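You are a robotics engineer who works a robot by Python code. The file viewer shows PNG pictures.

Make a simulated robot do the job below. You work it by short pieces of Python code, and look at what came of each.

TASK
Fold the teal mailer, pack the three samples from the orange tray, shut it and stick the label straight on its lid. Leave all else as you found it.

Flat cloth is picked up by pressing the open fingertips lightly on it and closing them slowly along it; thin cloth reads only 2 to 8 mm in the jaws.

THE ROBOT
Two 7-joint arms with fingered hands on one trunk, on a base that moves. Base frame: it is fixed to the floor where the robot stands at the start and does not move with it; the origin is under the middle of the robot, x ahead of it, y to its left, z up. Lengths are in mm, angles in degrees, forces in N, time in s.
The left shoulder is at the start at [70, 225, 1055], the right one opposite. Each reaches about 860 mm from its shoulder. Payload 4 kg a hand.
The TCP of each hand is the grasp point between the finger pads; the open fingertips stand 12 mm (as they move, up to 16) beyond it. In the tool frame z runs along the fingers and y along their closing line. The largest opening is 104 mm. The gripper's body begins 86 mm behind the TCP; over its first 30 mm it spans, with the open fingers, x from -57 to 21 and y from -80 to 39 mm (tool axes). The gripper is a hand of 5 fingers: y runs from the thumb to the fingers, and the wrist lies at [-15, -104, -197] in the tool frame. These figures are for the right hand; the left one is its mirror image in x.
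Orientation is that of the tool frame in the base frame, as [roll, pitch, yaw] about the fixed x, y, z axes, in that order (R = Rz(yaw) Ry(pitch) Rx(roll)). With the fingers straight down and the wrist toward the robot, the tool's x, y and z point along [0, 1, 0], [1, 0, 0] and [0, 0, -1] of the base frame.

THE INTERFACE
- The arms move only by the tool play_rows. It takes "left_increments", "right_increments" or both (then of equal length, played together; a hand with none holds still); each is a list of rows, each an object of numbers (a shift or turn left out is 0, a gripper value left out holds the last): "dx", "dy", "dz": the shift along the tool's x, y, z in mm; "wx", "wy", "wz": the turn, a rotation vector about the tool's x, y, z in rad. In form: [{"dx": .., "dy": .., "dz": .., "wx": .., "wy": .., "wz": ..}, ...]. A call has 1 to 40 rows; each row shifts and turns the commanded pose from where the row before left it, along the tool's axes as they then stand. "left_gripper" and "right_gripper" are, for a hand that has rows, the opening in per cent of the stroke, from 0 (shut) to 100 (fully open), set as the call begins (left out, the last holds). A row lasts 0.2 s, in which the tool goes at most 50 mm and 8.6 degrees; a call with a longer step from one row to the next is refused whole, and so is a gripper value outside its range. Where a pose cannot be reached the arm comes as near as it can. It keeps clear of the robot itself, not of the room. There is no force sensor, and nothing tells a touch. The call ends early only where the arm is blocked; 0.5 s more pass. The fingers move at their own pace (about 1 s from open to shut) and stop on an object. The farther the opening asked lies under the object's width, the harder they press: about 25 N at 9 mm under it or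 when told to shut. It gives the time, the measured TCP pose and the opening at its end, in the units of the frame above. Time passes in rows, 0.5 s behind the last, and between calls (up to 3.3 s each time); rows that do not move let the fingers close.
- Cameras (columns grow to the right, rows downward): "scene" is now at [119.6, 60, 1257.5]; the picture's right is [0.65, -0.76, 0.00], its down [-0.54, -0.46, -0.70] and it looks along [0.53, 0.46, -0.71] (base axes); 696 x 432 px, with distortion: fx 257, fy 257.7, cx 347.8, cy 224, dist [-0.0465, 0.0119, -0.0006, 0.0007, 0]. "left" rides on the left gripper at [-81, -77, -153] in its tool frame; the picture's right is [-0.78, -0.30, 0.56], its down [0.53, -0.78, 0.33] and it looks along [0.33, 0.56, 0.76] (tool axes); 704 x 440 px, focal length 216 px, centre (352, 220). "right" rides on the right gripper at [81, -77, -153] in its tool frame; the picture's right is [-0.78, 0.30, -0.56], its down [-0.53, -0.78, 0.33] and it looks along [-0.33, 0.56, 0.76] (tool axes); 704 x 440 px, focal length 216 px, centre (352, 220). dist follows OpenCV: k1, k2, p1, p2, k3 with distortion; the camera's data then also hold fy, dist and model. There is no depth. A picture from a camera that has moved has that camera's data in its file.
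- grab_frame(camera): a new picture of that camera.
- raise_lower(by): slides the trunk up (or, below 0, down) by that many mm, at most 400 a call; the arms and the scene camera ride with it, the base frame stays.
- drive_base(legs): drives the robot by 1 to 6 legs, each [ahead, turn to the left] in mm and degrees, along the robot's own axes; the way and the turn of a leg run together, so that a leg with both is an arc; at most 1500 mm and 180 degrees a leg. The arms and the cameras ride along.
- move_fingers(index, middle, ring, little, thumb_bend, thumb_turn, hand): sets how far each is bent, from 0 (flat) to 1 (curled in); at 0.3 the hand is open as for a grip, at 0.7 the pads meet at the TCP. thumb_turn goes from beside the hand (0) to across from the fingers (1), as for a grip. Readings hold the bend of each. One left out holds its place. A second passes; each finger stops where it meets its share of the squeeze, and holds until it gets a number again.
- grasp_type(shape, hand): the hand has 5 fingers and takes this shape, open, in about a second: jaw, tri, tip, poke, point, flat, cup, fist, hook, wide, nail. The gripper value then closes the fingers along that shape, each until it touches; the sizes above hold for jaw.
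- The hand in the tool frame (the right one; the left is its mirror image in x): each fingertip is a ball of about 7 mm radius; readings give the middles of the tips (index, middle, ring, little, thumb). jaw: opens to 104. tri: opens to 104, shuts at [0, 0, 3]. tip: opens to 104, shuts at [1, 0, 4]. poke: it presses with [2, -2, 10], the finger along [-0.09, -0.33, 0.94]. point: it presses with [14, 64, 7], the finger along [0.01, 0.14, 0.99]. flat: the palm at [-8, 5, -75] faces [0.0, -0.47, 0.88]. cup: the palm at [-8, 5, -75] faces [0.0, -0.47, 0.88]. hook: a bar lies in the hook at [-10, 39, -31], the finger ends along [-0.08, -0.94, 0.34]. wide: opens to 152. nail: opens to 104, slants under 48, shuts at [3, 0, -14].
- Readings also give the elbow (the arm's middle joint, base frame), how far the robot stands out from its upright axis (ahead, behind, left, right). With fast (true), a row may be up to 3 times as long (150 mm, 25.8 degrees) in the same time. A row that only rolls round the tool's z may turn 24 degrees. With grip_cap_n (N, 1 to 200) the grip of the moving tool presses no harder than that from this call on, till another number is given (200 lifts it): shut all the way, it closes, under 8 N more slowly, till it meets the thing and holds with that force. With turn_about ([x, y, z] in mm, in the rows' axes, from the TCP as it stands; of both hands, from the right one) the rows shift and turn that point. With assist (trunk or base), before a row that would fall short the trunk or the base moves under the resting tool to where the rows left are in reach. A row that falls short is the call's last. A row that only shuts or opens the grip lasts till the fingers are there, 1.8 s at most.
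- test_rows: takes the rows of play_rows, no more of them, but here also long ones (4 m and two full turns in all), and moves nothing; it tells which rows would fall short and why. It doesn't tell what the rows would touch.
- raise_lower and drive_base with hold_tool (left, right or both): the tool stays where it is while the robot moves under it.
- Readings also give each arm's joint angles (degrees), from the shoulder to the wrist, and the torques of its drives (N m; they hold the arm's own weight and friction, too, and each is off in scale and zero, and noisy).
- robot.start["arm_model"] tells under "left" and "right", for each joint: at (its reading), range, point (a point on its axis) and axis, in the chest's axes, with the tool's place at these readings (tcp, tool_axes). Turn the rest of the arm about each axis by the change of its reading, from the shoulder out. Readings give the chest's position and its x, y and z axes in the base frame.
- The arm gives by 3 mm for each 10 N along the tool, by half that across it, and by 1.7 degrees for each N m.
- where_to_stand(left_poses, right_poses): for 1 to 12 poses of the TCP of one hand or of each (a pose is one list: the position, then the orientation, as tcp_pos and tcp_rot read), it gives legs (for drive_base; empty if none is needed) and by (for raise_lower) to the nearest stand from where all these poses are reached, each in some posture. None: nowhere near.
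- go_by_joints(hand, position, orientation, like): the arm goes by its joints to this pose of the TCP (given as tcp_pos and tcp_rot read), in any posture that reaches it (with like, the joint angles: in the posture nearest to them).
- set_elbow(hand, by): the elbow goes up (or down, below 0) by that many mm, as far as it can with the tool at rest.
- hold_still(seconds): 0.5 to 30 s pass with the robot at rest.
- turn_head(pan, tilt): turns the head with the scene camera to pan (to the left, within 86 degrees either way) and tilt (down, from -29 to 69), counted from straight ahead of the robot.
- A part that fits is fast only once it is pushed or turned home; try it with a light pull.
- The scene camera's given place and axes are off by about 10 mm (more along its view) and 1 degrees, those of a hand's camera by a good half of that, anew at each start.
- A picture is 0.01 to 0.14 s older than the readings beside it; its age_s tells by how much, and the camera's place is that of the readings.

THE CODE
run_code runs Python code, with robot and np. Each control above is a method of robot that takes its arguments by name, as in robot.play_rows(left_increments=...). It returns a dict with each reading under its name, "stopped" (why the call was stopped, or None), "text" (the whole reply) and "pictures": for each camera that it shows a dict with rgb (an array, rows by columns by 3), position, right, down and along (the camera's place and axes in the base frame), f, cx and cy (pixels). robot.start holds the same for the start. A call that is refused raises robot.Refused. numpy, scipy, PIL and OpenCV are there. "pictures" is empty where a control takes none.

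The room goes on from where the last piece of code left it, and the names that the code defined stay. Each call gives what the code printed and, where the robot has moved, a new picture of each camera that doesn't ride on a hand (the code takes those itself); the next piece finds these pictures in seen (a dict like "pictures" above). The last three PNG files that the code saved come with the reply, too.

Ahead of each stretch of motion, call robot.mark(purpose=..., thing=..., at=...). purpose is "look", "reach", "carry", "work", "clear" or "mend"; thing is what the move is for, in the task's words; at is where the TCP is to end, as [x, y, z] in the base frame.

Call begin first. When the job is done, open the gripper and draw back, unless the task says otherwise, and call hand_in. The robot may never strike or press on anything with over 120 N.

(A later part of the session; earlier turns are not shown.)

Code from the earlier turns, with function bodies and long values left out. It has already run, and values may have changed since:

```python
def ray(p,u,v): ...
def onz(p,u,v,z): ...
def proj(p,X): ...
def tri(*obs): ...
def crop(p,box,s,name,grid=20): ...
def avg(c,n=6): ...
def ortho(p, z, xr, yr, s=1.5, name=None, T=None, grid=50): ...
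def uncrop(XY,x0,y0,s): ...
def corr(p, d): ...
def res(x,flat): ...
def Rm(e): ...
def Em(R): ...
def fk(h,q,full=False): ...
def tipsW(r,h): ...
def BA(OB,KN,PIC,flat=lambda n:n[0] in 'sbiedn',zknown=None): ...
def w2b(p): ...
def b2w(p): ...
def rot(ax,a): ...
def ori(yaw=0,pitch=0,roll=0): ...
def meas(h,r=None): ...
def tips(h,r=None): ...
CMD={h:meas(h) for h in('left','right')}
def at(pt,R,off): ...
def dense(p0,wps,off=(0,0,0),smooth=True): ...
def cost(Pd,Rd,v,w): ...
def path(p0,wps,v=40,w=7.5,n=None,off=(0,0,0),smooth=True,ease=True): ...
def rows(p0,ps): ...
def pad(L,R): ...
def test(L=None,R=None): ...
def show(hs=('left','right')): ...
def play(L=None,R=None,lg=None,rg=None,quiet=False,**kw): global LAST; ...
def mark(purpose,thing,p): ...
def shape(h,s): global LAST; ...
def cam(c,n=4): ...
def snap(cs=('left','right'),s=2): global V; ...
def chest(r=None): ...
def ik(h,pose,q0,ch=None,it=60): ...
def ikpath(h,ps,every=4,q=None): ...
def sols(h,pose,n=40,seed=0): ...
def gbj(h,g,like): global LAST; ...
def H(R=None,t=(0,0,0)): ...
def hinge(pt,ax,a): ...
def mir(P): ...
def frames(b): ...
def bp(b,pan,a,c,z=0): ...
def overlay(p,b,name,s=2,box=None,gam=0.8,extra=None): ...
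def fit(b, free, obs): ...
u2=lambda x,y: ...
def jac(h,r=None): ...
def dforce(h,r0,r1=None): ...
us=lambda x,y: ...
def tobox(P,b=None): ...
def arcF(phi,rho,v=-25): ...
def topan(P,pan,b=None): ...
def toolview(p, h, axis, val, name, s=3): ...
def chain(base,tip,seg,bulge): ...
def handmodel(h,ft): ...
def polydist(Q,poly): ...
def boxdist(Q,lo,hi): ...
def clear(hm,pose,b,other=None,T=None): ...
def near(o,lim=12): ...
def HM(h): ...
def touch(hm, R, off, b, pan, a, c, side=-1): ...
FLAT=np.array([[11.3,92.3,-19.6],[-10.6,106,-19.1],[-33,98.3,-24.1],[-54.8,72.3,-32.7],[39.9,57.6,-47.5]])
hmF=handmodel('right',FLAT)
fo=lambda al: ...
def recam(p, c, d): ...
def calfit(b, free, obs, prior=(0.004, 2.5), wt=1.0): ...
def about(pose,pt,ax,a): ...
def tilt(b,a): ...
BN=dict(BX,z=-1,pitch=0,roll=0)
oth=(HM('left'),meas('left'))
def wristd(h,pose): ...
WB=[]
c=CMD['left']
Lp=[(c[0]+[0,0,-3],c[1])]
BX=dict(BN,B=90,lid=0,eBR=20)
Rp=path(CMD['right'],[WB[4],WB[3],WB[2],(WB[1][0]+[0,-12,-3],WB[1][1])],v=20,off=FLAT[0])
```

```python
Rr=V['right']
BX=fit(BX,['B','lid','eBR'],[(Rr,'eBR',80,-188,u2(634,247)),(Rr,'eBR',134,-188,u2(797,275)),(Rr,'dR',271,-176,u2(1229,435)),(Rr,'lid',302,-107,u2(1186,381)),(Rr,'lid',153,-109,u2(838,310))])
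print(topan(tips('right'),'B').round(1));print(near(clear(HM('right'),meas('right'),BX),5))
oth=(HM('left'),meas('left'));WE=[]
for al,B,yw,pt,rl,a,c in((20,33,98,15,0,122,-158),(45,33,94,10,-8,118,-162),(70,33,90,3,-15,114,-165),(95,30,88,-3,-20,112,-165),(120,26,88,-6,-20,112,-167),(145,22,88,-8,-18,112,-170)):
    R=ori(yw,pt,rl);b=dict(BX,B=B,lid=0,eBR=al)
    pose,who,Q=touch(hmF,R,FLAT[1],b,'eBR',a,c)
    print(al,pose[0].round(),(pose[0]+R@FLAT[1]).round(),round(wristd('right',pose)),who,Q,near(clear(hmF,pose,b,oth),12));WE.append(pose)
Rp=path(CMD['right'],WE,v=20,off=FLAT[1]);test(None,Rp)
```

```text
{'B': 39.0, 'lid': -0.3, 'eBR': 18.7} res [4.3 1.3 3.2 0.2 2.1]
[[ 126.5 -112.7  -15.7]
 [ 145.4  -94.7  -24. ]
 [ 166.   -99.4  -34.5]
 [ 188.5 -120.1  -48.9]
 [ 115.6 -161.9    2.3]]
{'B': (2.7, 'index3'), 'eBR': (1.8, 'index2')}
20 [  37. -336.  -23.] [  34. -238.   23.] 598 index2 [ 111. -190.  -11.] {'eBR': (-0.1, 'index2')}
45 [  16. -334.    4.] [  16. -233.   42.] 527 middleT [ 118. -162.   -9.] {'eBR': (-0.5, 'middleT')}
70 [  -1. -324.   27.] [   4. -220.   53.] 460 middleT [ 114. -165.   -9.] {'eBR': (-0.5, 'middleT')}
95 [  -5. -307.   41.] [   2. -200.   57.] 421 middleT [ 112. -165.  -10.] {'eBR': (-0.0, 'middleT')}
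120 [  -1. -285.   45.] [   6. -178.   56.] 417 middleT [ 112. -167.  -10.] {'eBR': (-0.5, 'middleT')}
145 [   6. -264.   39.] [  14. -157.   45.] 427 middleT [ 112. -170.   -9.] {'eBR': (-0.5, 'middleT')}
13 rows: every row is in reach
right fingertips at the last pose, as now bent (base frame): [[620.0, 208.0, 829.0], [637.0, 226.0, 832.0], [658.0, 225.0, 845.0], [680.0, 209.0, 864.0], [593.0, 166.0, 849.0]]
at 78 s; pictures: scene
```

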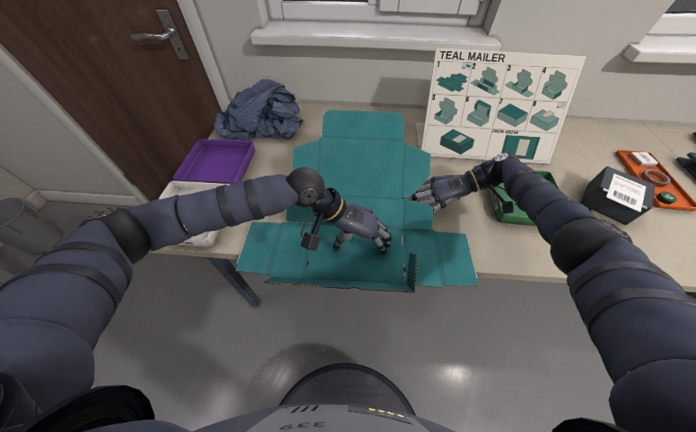

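```python
mark('work','teal mailer: right back ear',Rp[-1][0])
play(None,Rp)
snap([])
BX.update(B=24,eBR=142,lid=0)
overlay(V['left'],BX,'left.png');overlay(V['right'],BX,'right.png')
```

```text
t 81.0 rows 13 chest z 1145.2
left tcp [-78.9 -83.6   5.9] err [ 1.1 -1.6 13.9] rot err [-1.8 -0.8 -0.1] open 92.9 jaw elbow [-207.  304.  217.]
   tips [[-83.0, -139.6, 4.8], [-66.1, -139.1, 3.9], [-49.1, -140.2, 7.1], [-34.4, -136.8, 26.4], [-80.3, -26.9, 2.6]]
   q [59.6, 30.6, -79.6, 100.5, 79.4, -53.3, -27.2] tau [4.12, 1.69, -2.46, -0.78, -0.87, -2.07, -0.25]
right tcp [   5.2 -266.8   39.8] err [-0.5 -2.4  1.2] rot err [ 0.   0.  -0.1] open 0.0 flat elbow [-258. -562.  285.]
   tips [[-9.7, -168.6, 45.3], [11.1, -157.3, 48.7], [32.9, -165.9, 58.6], [49.9, -188.5, 77.1], [-46.1, -205.0, 63.1]]
   q [67.3, 55.9, -81.1, 103.7, 84.3, -50.9, -49.9] tau [11.54, 2.28, 7.83, 1.19, 0.08, 0.78, 0.19]
at 81 s; pictures: scene, left.png, right.png
```

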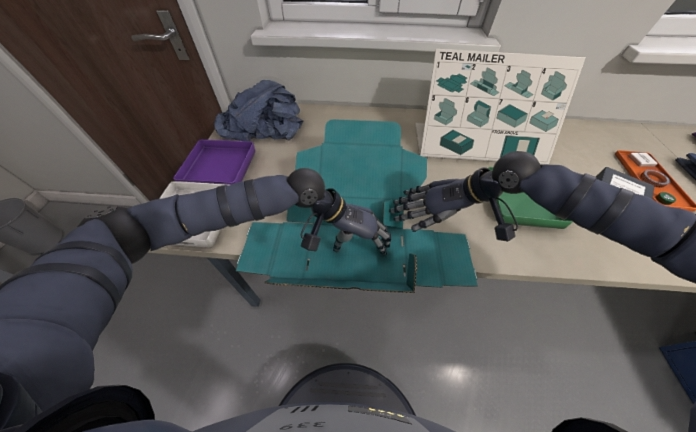

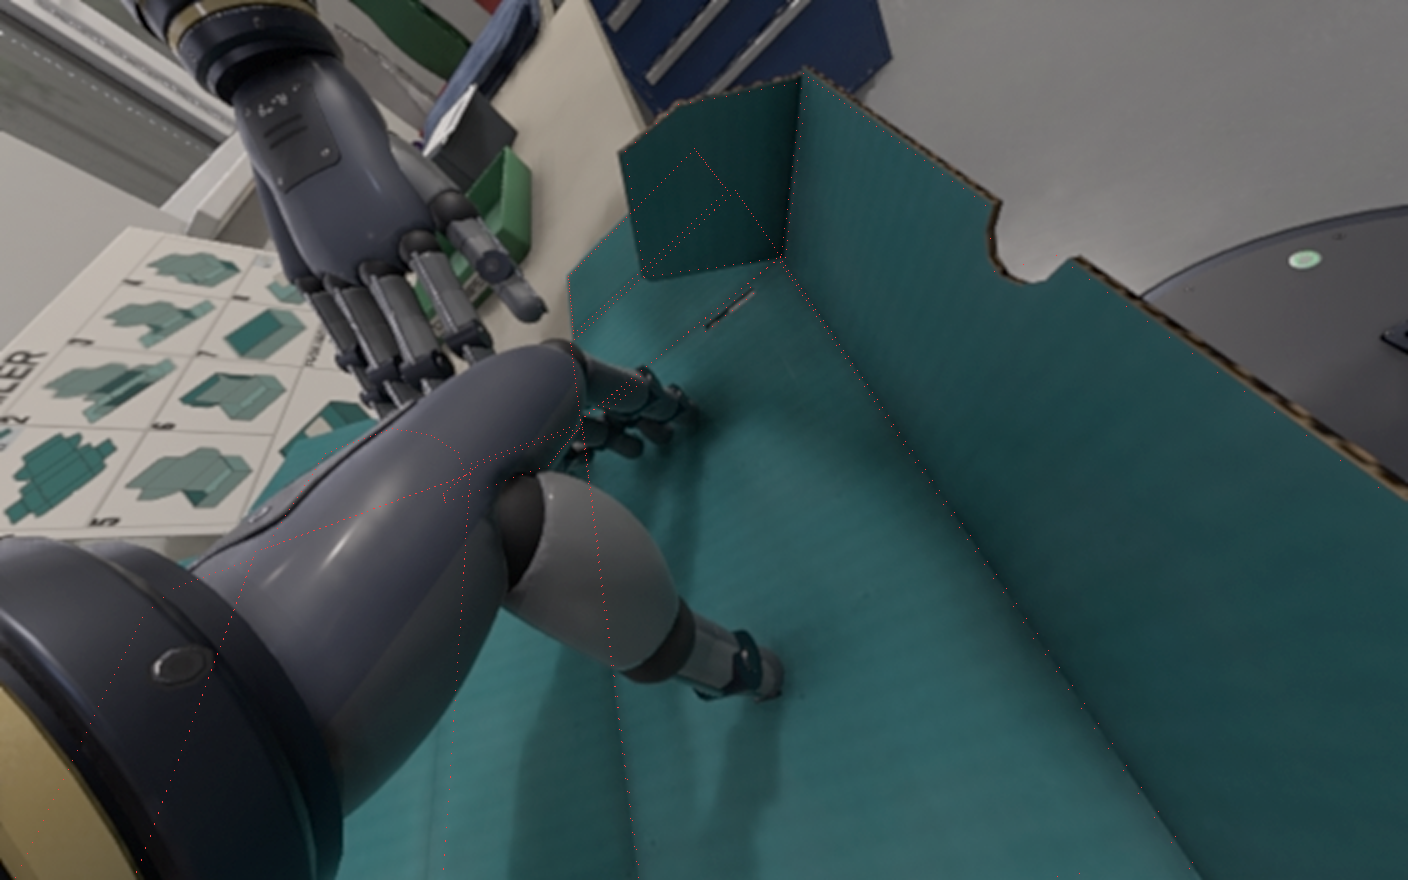

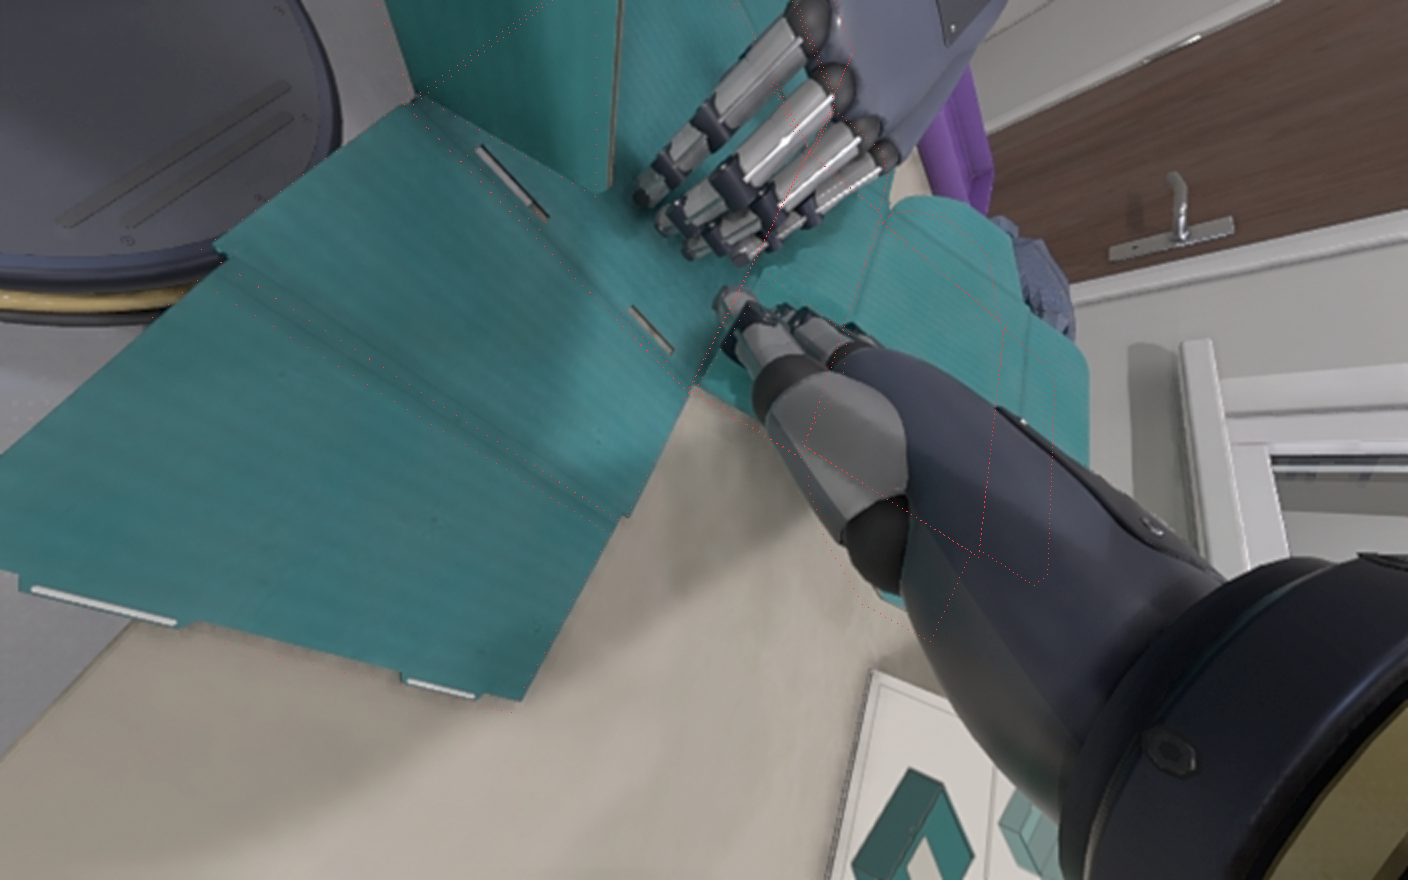

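```python
def strad(tau=25,roll=0,yaw=0):
    z=np.array([0,np.cos(np.radians(tau)),-np.sin(np.radians(tau))]);y=np.array([1.,0,0]);R=np.stack([np.cross(y,z),y,z],1)
    return rot('z',yaw)@rot('y',-roll)@R     # roll>0: fingers higher than thumb; yaw>0: thumb farther out (right)
MAXG=np.array([[11.3,92.3,-19.6],[-10.6,106,-19.1],[-33,98.3,-24.1],[-54.8,72.3,-32.7],[0,-97,-19]])
hmM=handmodel('right',MAXG)
BX.update(B=28,eBR=80,lid=0)
Tb=frames(BX)['base'];RBx=Tb[:3,:3]
Rf=RBx@strad(22,10,9)
pf=at(bp(BX,'base',86,-107,52),Rf,MAXG[0])
print(tobox(pf[0]+MAXG@Rf.T).round())
hb=bp(BX,'base',76.5,0,-1.5);axv=RBx@[0,1,0]
seq=[]
for B in (28,45,60,75,90):
    p_=about(pf,hb,axv,90-B);seq.append(p_);b=dict(BX,B=B)
    print(B,p_[0].round(),tobox(p_[0]+MAXG@p_[1].T).round().tolist(),near(clear(hmM,p_,b,oth),8))
pre=(seq[0][0]+[10,-60,40],seq[0][1])
mid=(np.array([-10,-310,120.]),strad(50,0,0))
Rp=path(CMD['right'],[WE[4],WE[2],mid,pre],v=35)
q=ikpath('right',Rp);test(None,Rp)
ikpath('right',path(pre,seq),3,q)
```

```text
[[  86. -107.   52.]
 [ 104. -112.   34.]
 [ 102. -126.   14.]
 [  82. -145.   -7.]
 [ -96. -140.    9.]]
28 [ -25. -186.   77.] [[128.0, -107.0, 15.0], [121.0, -112.0, -9.0], [102.0, -126.0, -16.0], [74.0, -145.0, -9.0], [5.0, -140.0, 155.0]] {'B': (-5.5, 'index2'), 'eBR': (-5.5, 'index2'), 'oR': (-9.4, 'little2'), 'table': (-19.5, 'ringT')}
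45 [ -47. -187.   68.] [[121.0, -107.0, 30.0], [121.0, -112.0, 4.0], [106.0, -126.0, -8.0], [76.0, -145.0, -9.0], [-38.0, -140.0, 127.0]] {'B': (-5.5, 'index2'), 'eBR': (-5.5, 'index2'), 'oR': (-9.3, 'little2'), 'table': (-13.8, 'littleT')}
60 [ -64. -187.   54.] [[111.0, -107.0, 40.0], [118.0, -112.0, 16.0], [106.0, -126.0, -1.0], [79.0, -145.0, -9.0], [-68.0, -140.0, 93.0]] {'B': (-5.5, 'index2'), 'eBR': (-5.5, 'index2'), 'oR': (-9.3, 'little2'), 'table': (-13.5, 'littleT')}
75 [ -76. -187.   37.] [[100.0, -107.0, 48.0], [112.0, -112.0, 26.0], [105.0, -126.0, 7.0], [80.0, -145.0, -8.0], [-87.0, -140.0, 53.0]] {'B': (-5.5, 'index2'), 'eBR': (-5.5, 'index2'), 'oR': (-9.3, 'little2'), 'table': (-12.7, 'littleT')}
90 [ -84. -187.   17.] [[86.0, -107.0, 52.0], [104.0, -112.0, 34.0], [102.0, -126.0, 14.0], [82.0, -145.0, -7.0], [-96.0, -140.0, 9.0]] {'B': (-5.5, 'index2'), 'eBR': (-5.5, 'index2'), 'oR': (-9.2, 'little2'), 'sR': (-2.3, 'palm'), 'iR': (-1.8, 'palm'), 'table': (-11.5, 'littleT')}
0 [ 65.  60. -79. 106.  86. -49. -53.] 0.0 elbow [-280. -575.  287.]
4 [ 53.  65. -68.  96. 111. -47. -63.] 0.0 elbow [-316. -590.  272.]
8 [ 49.  69. -62. 101. 110. -40. -32.] 0.0 elbow [-338. -602.  278.]
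12 [ 49.  74. -61. 108.  99. -33.   8.] 0.0 elbow [-359. -613.  297.]
16 [ 49.  75. -61. 112.  90. -34.  45.] 0.0 elbow [-364. -616.  302.]
20 [ 48.  66. -56.  99. 111. -52.  48.] 0.0 elbow [-327. -595.  269.]
24 [ 43.  56. -50.  88. 120. -65.  58.] 0.0 elbow [-302. -564.  225.]
25 rows: every row is in reach
right fingertips at the last pose, as now bent (base frame): [[709.0, 152.0, 839.0], [701.0, 146.0, 817.0], [685.0, 129.0, 810.0], [665.0, 102.0, 816.0], [718.0, 137.0, 891.0]]
0 [ 42.  53. -49.  89. 117. -64.  59.] 0.0 elbow [-299. -556.  213.]
3 [ 31.  51. -45.  97. 107. -52.  55.] 0.0 elbow [-321. -549.  182.]
6 [ 16.  53. -36. 105. 104. -39.  36.] 0.0 elbow [-372. -556.  163.]
9 [  0.  45. -23. 106. 107. -34.   5.] 0.0 elbow [-427. -529.  120.]
11 [ -6.  36. -15. 104. 109. -38. -12.] 0.0 elbow [-455. -494.   90.]
at 81 s; pictures: scene
```

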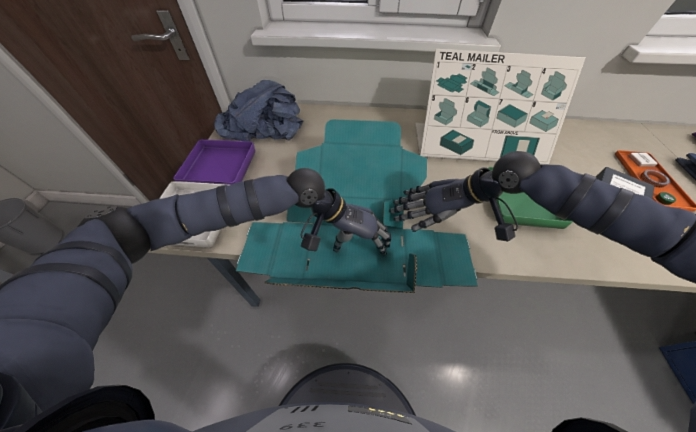

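```python
mid=(np.array([-40,-310,115.]),strad(50,0,0))
Rp=path(CMD['right'],[WE[4],WE[2],mid],v=35)
mark('reach','teal mailer: front and back walls',mid[0])
play(None,Rp,quiet=True)
LAST=robot.move_fingers(index=0,middle=0,ring=0,little=0,thumb_bend=0,thumb_turn=1,hand='right')
print(LAST['right_fingertips'],LAST['right_bend']);show(['right'])
snap([])
overlay(V['left'],BX,'left.png');overlay(V['right'],BX,'right.png')
```

```text
[[11.7, 95.9, -23.8], [-11.7, 107.7, -20.8], [-33.0, 98.3, -23.8], [-55.7, 77.2, -37.6], [84.9, -21.5, -29.0]] [0.0, 0.0, 0.0, 0.0, 0.0, 0.32]
right tcp [ -38.8 -313.6  115.7] err [ 1.2 -3.6  0.7] rot err [ 0.  -0.2 -0. ] open 123.0 fingers elbow [-385. -628.  336.]
   tips [[57.0, -320.0, 141.7], [68.9, -336.0, 124.4], [59.5, -354.2, 113.0], [38.4, -380.5, 108.9], [-60.5, -267.2, 192.4]]
   q [67.2, 82.6, -85.2, 119.3, 81.3, -23.8, 51.1] tau [7.83, 4.79, 7.5, 1.23, -0.22, 1.05, -0.01]
at 88 s; pictures: scene, left.png, right.png
```

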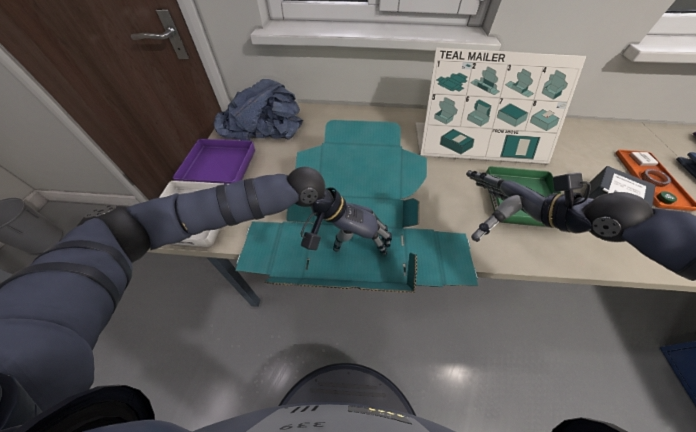

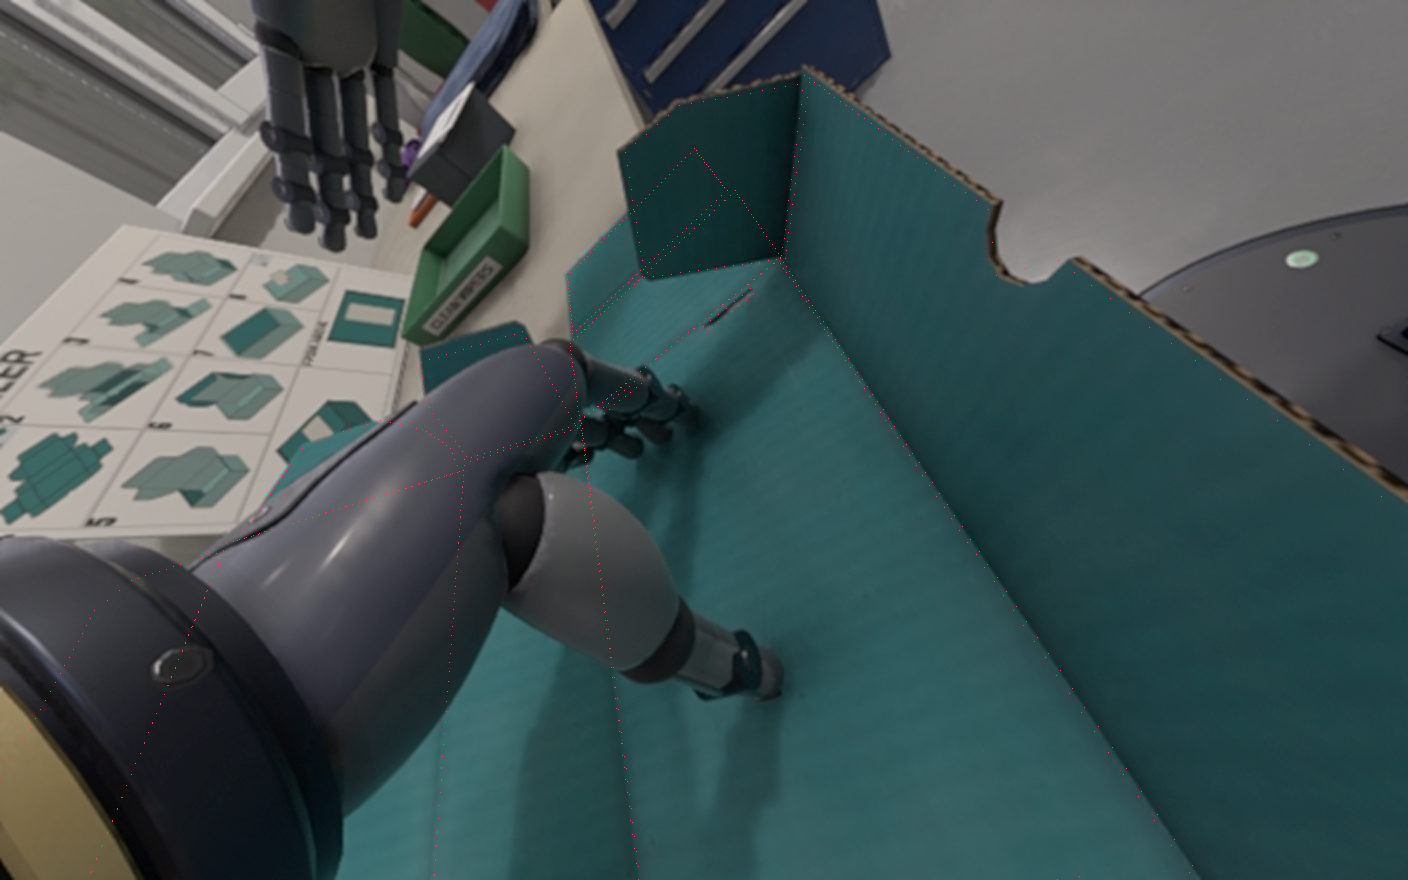

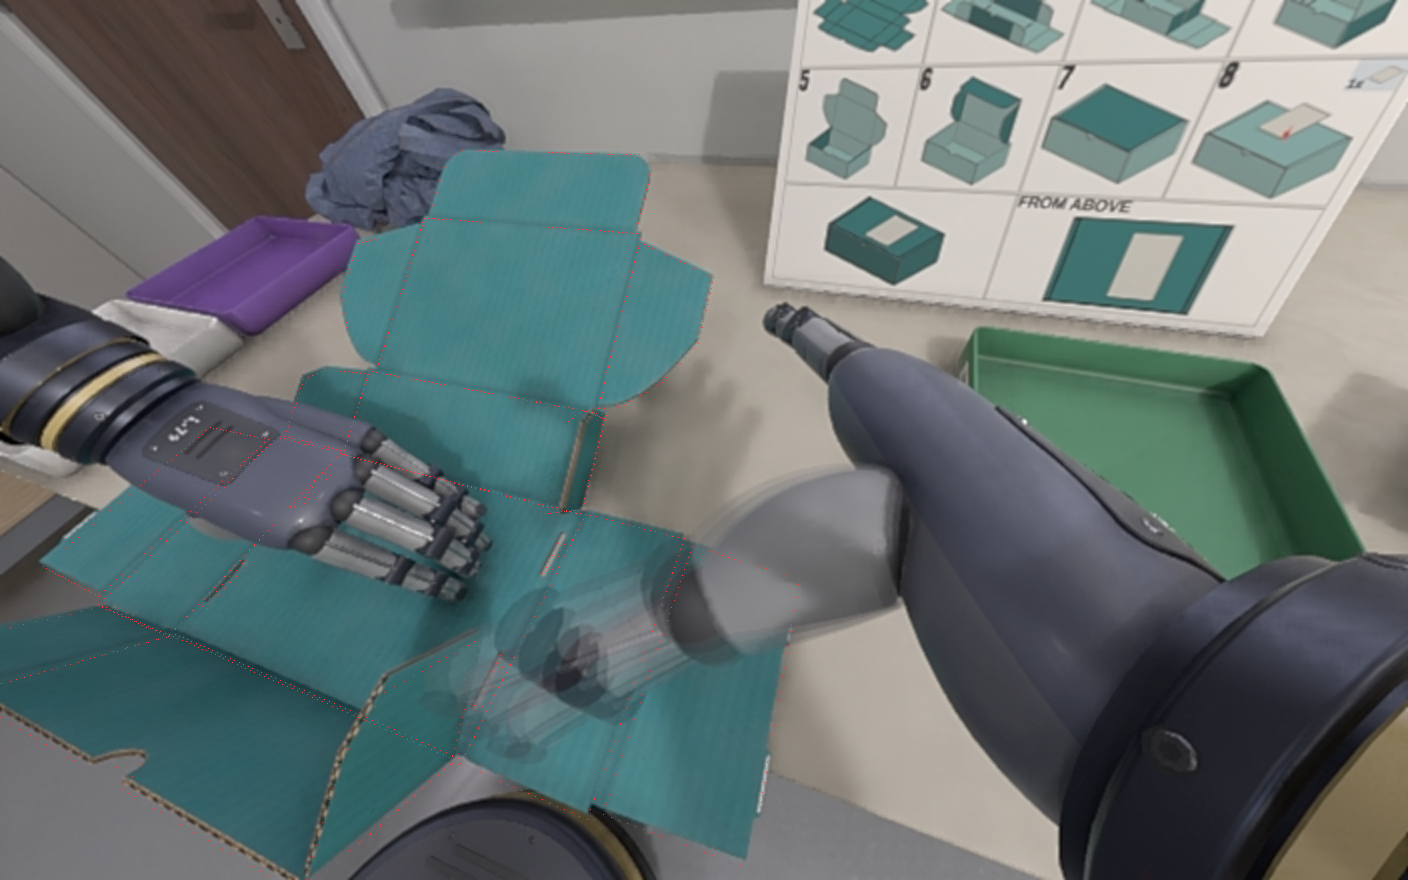

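```python
LAST=robot.hold_still(seconds=1.0)
print(LAST['right_fingertips'],LAST['right_bend'],LAST['right_opening'])
snap([]);CARD=cam('right',10)
overlay(V['right'],BX,'right.png');crop(CARD,(370,0,704,180),4,'c.png',0)
```

```text
[[11.7, 95.9, -23.8], [-11.7, 107.7, -20.8], [-33.0, 98.3, -23.8], [-55.7, 77.2, -37.6], [2.4, -77.8, -8.0]] [0.0, 0.0, 0.0, 0.0, 0.05, 0.98] 160.6
at 89 s; pictures: scene, right.png, c.png
```

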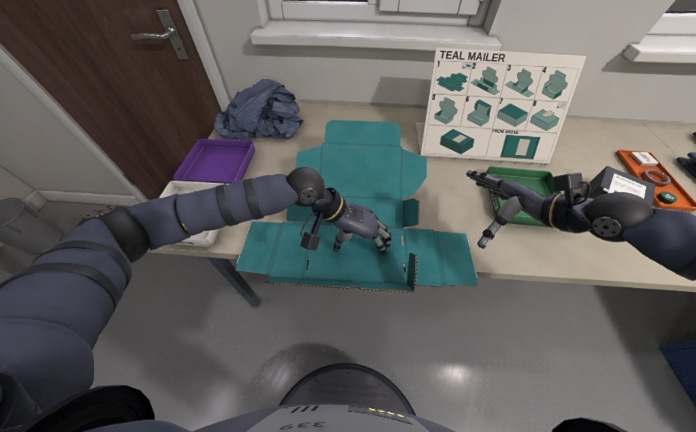

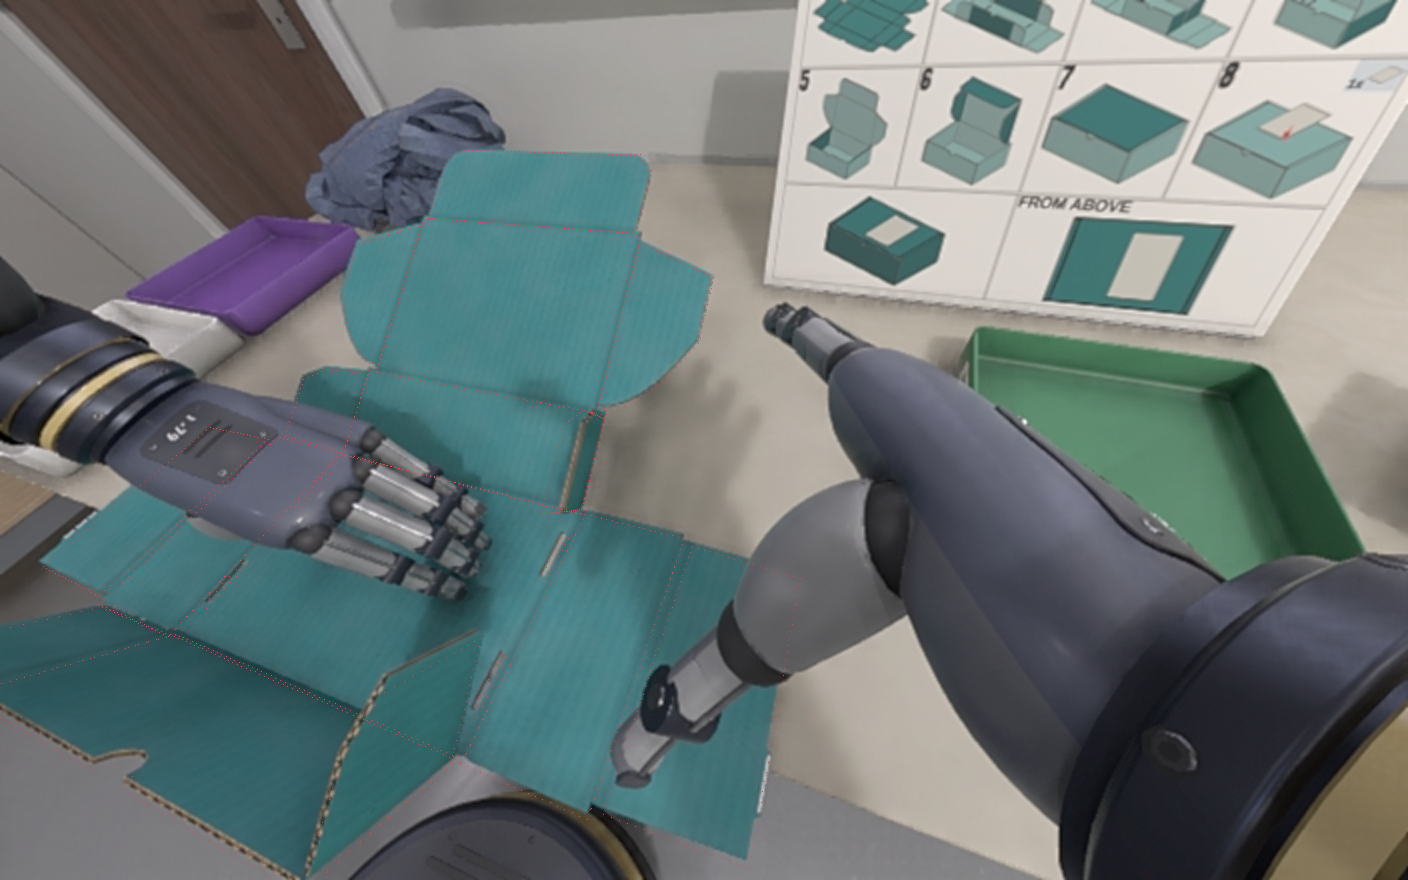

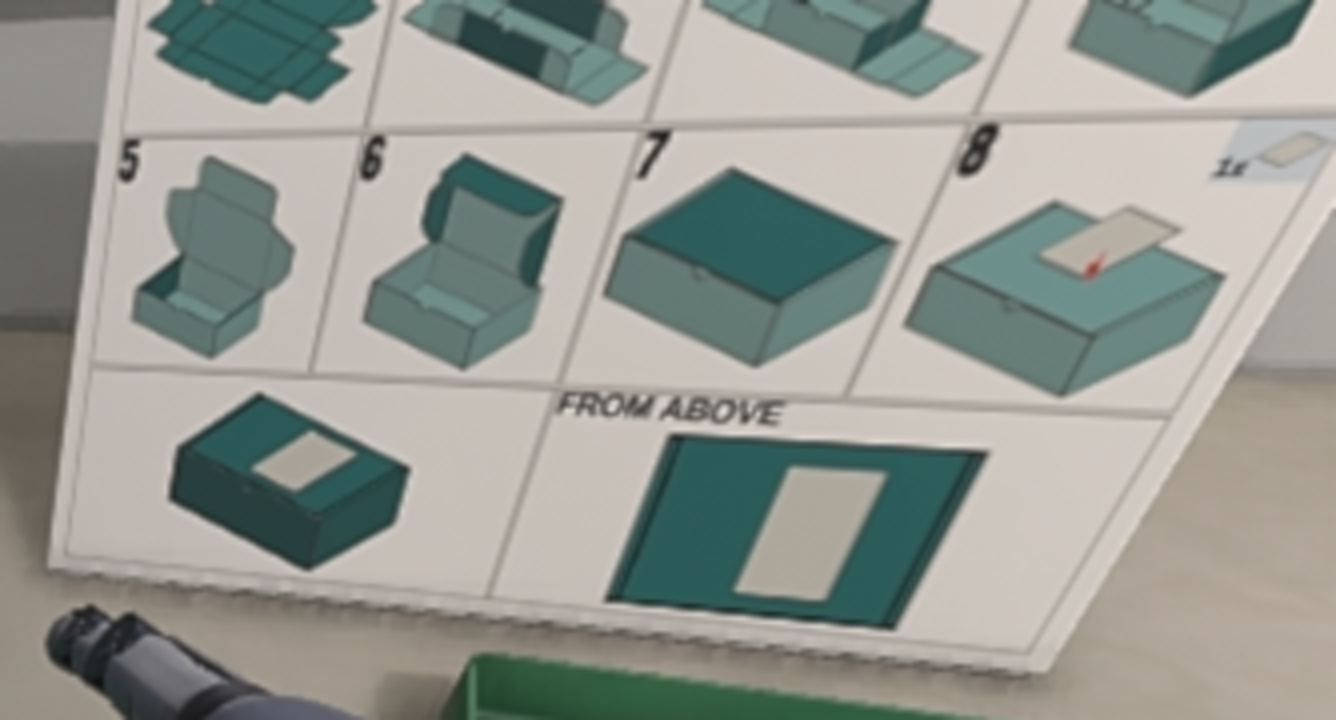

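```python
Rr=V['right']
obs=[(Rr,'iR',-70,-278,u2(747,858)),(Rr,'base',-40,-113.5,u2(487,680)),(Rr,'base',40,-113.5,u2(553,555)),(Rr,'iL',-70,278,u2(41,562)),(Rr,'oR',77,-197,u2(685,537)),(Rr,'dR',271,-176,u2(713,277)),(Rr,'lid',153,-109,u2(597,408)),(Rr,'F',-152,-11,u2(125,778)),(Rr,'F',-152,11,u2(93,757)),(Rr,'eFR',-80,-188,u2(476,631)),(Rr,'eFR',-134,-188,u2(384,676)),(Rr,'eBR',80,-188,u2(563,505)),(Rr,'eBR',134,-188,u2(581,432))]
BX=fit(BX,['u','v','yaw','F','eFR','B','lid','eBR'],obs)
MAXR=np.array(LAST['right_fingertips']);hmM=HM('right');oth=(HM('left'),meas('left'))
WS=[]
for th,yw,pt,rl,a,c in((0,42,14,6,-54,-240),(20,46,12,0,-54,-238),(40,54,8,-5,-50,-236),(60,64,2,-5,-42,-234),(80,72,-3,-5,-36,-232),(102,78,-6,-5,-32,-230)):
    R=ori(yw,pt,rl);b=dict(BX,oR=th)
    pose,who,Q=touch(hmM,R,MAXR[1],b,'iR',a,c)
    print(th,pose[0].round(),(pose[0]+R@MAXR[1]).round(),round(wristd('right',pose)),who,Q,near(clear(hmM,pose,b,oth),12),near(clear(*oth,b),15).keys());WS.append(pose)
p0=(WS[0][0]+[-40,-8,-8],WS[0][1]);p1=(WS[0][0]+[0,0,-8],WS[0][1]);pm=(WS[0][0]+[-25,-20,75],ori(55,0,20))
Rp=path(CMD['right'],[pm,p0,p1],v=40,off=MAXR[1])
for p_ in Rp: print((p_[0]+p_[1]@MAXR[1]).round(),near(clear(hmM,p_,BX,oth),15))
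Rp2=path(p1,WS,v=25,off=MAXR[1]);test(None,Rp+Rp2)
```

```text
{'u': -81.4, 'v': -78.2, 'yaw': 1.1, 'F': 56.1, 'eFR': 88.9, 'B': 27.5, 'lid': -0.9, 'eBR': 70.3} res [0.9 0.6 0.2 1.6 1.9 0.5 1.4 0.4 1.3 1.3 0.4 4.1 4.4]
0 [-214. -376.  -76.] [-131. -319.  -32.] 368 ring2 [ -70. -285.   -9.] {'iR': (-0.2, 'ring2'), 'table': (0.5, 'ringT')} dict_keys(['base', 'table'])
20 [-209. -380.  -20.] [-131. -316.   23.] 320 middle2 [ -73. -261.  -11.] {'iR': (-0.1, 'middle2')} dict_keys(['base', 'table'])
40 [-196. -372.   28.] [-127. -294.   64.] 289 indexT [ -76. -232.   -9.] {'iR': (-0.0, 'indexT')} dict_keys(['base', 'table'])
60 [-176. -355.   66.] [-120. -263.   92.] 288 indexT [ -68. -234.  -10.] {'iR': (-0.5, 'indexT')} dict_keys(['base', 'table'])
80 [-158. -327.   90.] [-115. -226.  106.] 294 middleT [ -36. -232.  -10.] {'iR': (-0.5, 'middleT')} dict_keys(['base', 'table'])
102 [-144. -289.   96.] [-111. -184.  107.] 301 middleT [ -32. -230.  -10.] {'iR': (-0.5, 'middleT')} dict_keys(['base', 'table'])
[  47. -330.  118.] {}
[  11. -327.  109.] {}
[ -24. -324.   99.] {}
[ -60. -321.   86.] {}
[ -93. -320.   73.] {}
[-120. -319.   58.] {}
[-141. -318.   44.] {}
[-155. -318.   29.] {}
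[-163. -318.   13.] {'iR': (3.6, 'ringT')}
[-166. -320.   -5.] {'iR': (1.7, 'ring3')}
[-169. -324.  -25.] {'iR': (14.1, 'ring2')}
[-171. -327.  -38.] {}
[-146. -322.  -40.] {'iR': (12.6, 'ring2')}
[-131. -319.  -40.] {'iR': (6.1, 'ring1'), 'table': (2.5, 'littleT')}
25 rows: every row is in reach
right fingertips at the last pose, as now bent (base frame): [[503.0, 151.0, 896.0], [525.0, 164.0, 894.0], [547.0, 157.0, 899.0], [569.0, 139.0, 917.0], [529.0, -22.0, 899.0]]
at 89 s; pictures: scene
```

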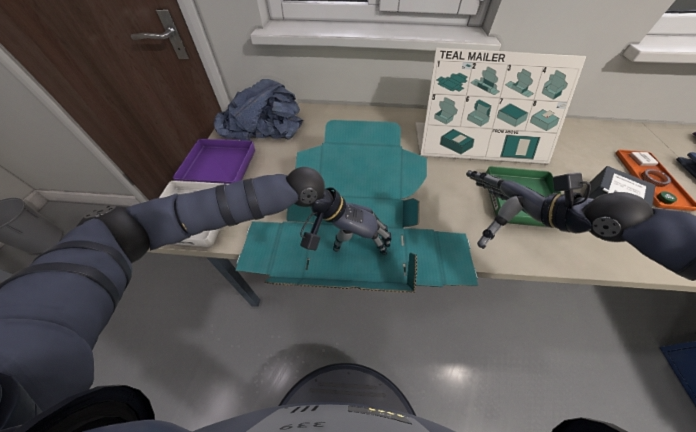

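```python
WS=[]
for th,yw,pt,rl,a,c in((0,42,14,6,-58,-240),(20,46,12,0,-50,-238),(40,54,8,-5,-36,-236),(60,64,2,-5,-26,-234),(80,72,-3,-5,-22,-232),(102,78,-6,-5,-20,-230)):
    R=ori(yw,pt,rl);b=dict(BX,oR=th)
    pose,who,Q=touch(hmM,R,MAXR[1],b,'iR',a,c)
    print(th,(pose[0]+R@MAXR[1]).round(),who,Q,near(clear(hmM,pose,b,oth),12));WS.append(pose)
p0=(WS[0][0]+[-45,-8,-8],WS[0][1]);p1=(WS[0][0]+[-3,0,-8],WS[0][1]);pm=(WS[0][0]+[-42,-20,75],ori(55,0,20))
Rp=path(CMD['right'],[pm,p0,p1],v=40,off=MAXR[1])
print(min(min(v[0] for v in clear(hmM,p_,BX,oth).values()) for p_ in Rp[:-1]))
Rp2=path(p1,WS,v=25,off=MAXR[1]);test(None,Rp+Rp2)
mark('reach','teal mailer: right side wall',Rp[-1][0])
play(None,Rp,quiet=True)
mark('work','teal mailer: crease the right side wall',Rp2[-1][0])
play(None,Rp2)
snap([]);BX.update(oR=100,eFR=100,eBR=100)
overlay(V['left'],BX,'left.png');overlay(V['right'],BX,'right.png')
```

```text
0 [-135. -319.  -31.] ring2 [ -71. -281.  -11.] {'iR': (-0.1, 'ring2'), 'table': (4.0, 'ringT')}
20 [-127. -316.   21.] middle2 [ -73. -265.  -11.] {'iR': (-0.1, 'middle2')}
40 [-113. -297.   61.] index2 [ -72. -251.  -11.] {'iR': (-0.4, 'index2')}
60 [-104. -263.   92.] indexT [ -52. -234.  -10.] {'iR': (-0.5, 'indexT')}
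80 [-101. -226.  106.] middleT [ -22. -232.  -10.] {'iR': (-0.0, 'middleT')}
102 [ -99. -184.  107.] middleT [ -20. -230.  -10.] {'iR': (-0.5, 'middleT')}
15.2
26 rows: every row is in reach
right fingertips at the last pose, as now bent (base frame): [[514.0, 155.0, 896.0], [536.0, 168.0, 894.0], [559.0, 161.0, 900.0], [581.0, 143.0, 918.0], [540.0, -18.0, 899.0]]
t 97.8 rows 11 chest z 1143.7
left tcp [-78.7 -83.7   6.2] err [ 1.3 -1.7 14.2] rot err [-1.9 -1.  -0. ] open 91.5 jaw elbow [-209.  304.  212.]
   tips [[-82.7, -139.8, 5.2], [-65.5, -140.3, 3.2], [-48.8, -140.3, 7.5], [-34.2, -136.9, 26.9], [-81.4, -25.9, 3.5]]
   q [59.6, 30.7, -79.5, 100.7, 79.5, -53.2, -27.2] tau [3.83, 1.87, -2.89, -0.92, -0.99, -2.32, -0.26]
right tcp [-131.8 -290.2   97.3] err [-0.  -1.7  0.9] rot err [-0.5 -0.3 -0.2] open 161.2 fingers elbow [-356. -576.  193.]
   tips [[-124.2, -189.7, 111.1], [-99.8, -186.2, 106.7], [-80.5, -198.3, 113.0], [-63.7, -221.6, 131.2], [-151.6, -365.4, 113.5]]
   q [22.3, 57.3, -20.9, 128.9, 79.5, -82.8, -30.2] tau [7.88, 7.09, 5.45, 2.59, 0.43, 0.99, 0.07]
at 100 s; pictures: scene, left.png, right.png
```

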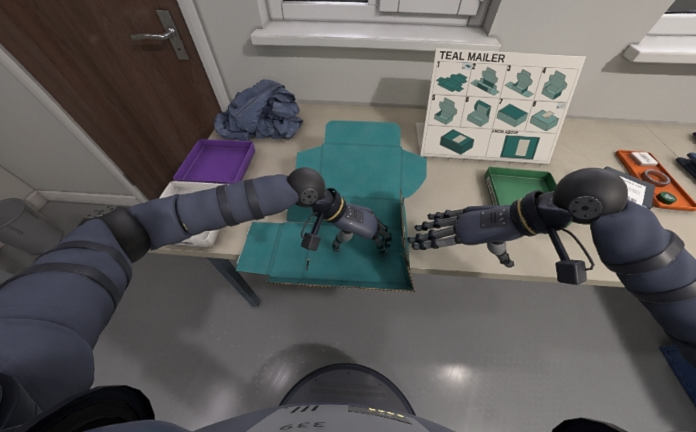

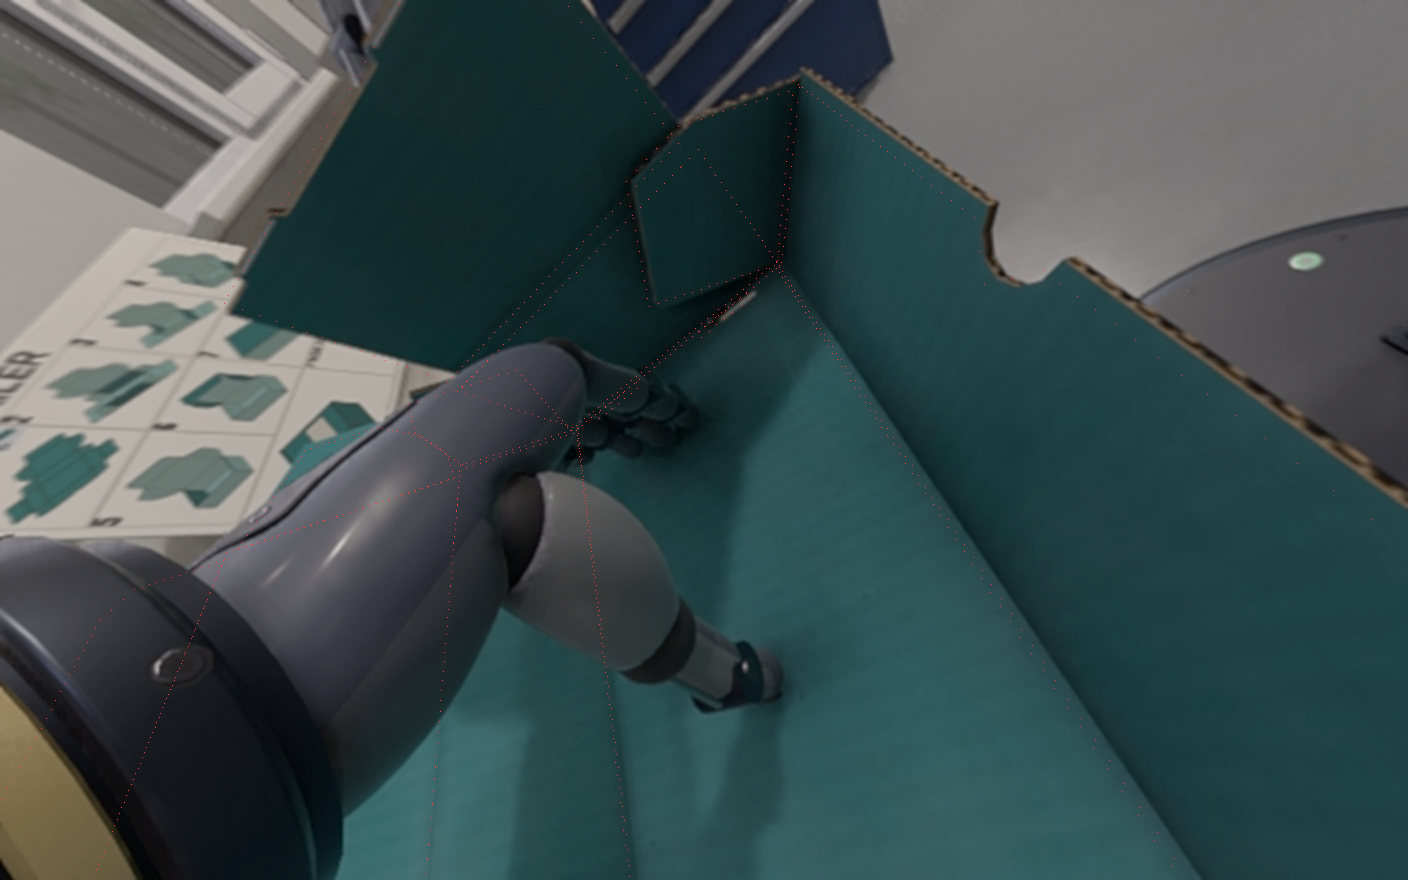

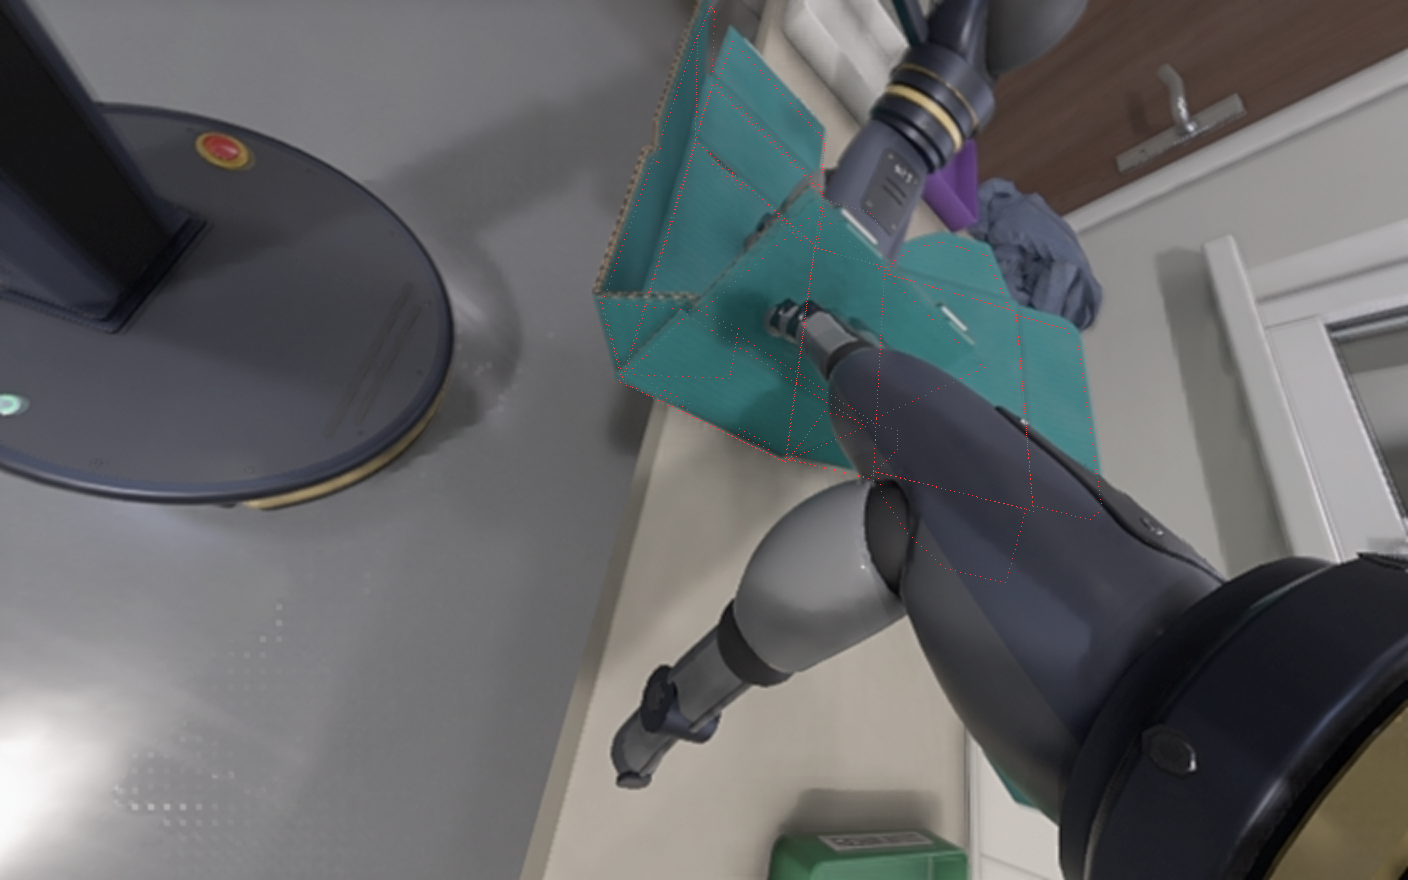

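```python
Rr=V['right'];L=V['left']
crop(Rr,(280,60,520,250),5,'a.png');crop(L,(100,0,420,200),4,'b.png')
obs=[(Rr,'iR',70,-278,u2(977,350)),(Rr,'iR',-70,-278,u2(812,181)),(Rr,'oR',-77,-197,u2(683,309)),(Rr,'oR',77,-120,u2(788,459)),(L,'iR',70,-278,u2(232,313)),(L,'iR',73,-204,u2(460,373)),(L,'eFR',-80,-188,u2(657,304)),(L,'eFR',-134,-188,u2(632,184)),(L,'F',-152,11,u2(1069,260))]
BX=fit(BX,['u','v','oR','sR','iR','eFR','F'],obs)
```

```text
{'u': -86.9, 'v': -76.2, 'oR': 98.5, 'sR': -4.2, 'iR': 13.7, 'eFR': 99.3, 'F': 58.3} res [1.5 5.  2.2 4.1 1.6 3.5 0.8 1.7 0.4]
at 100 s; pictures: a.png, b.png
```

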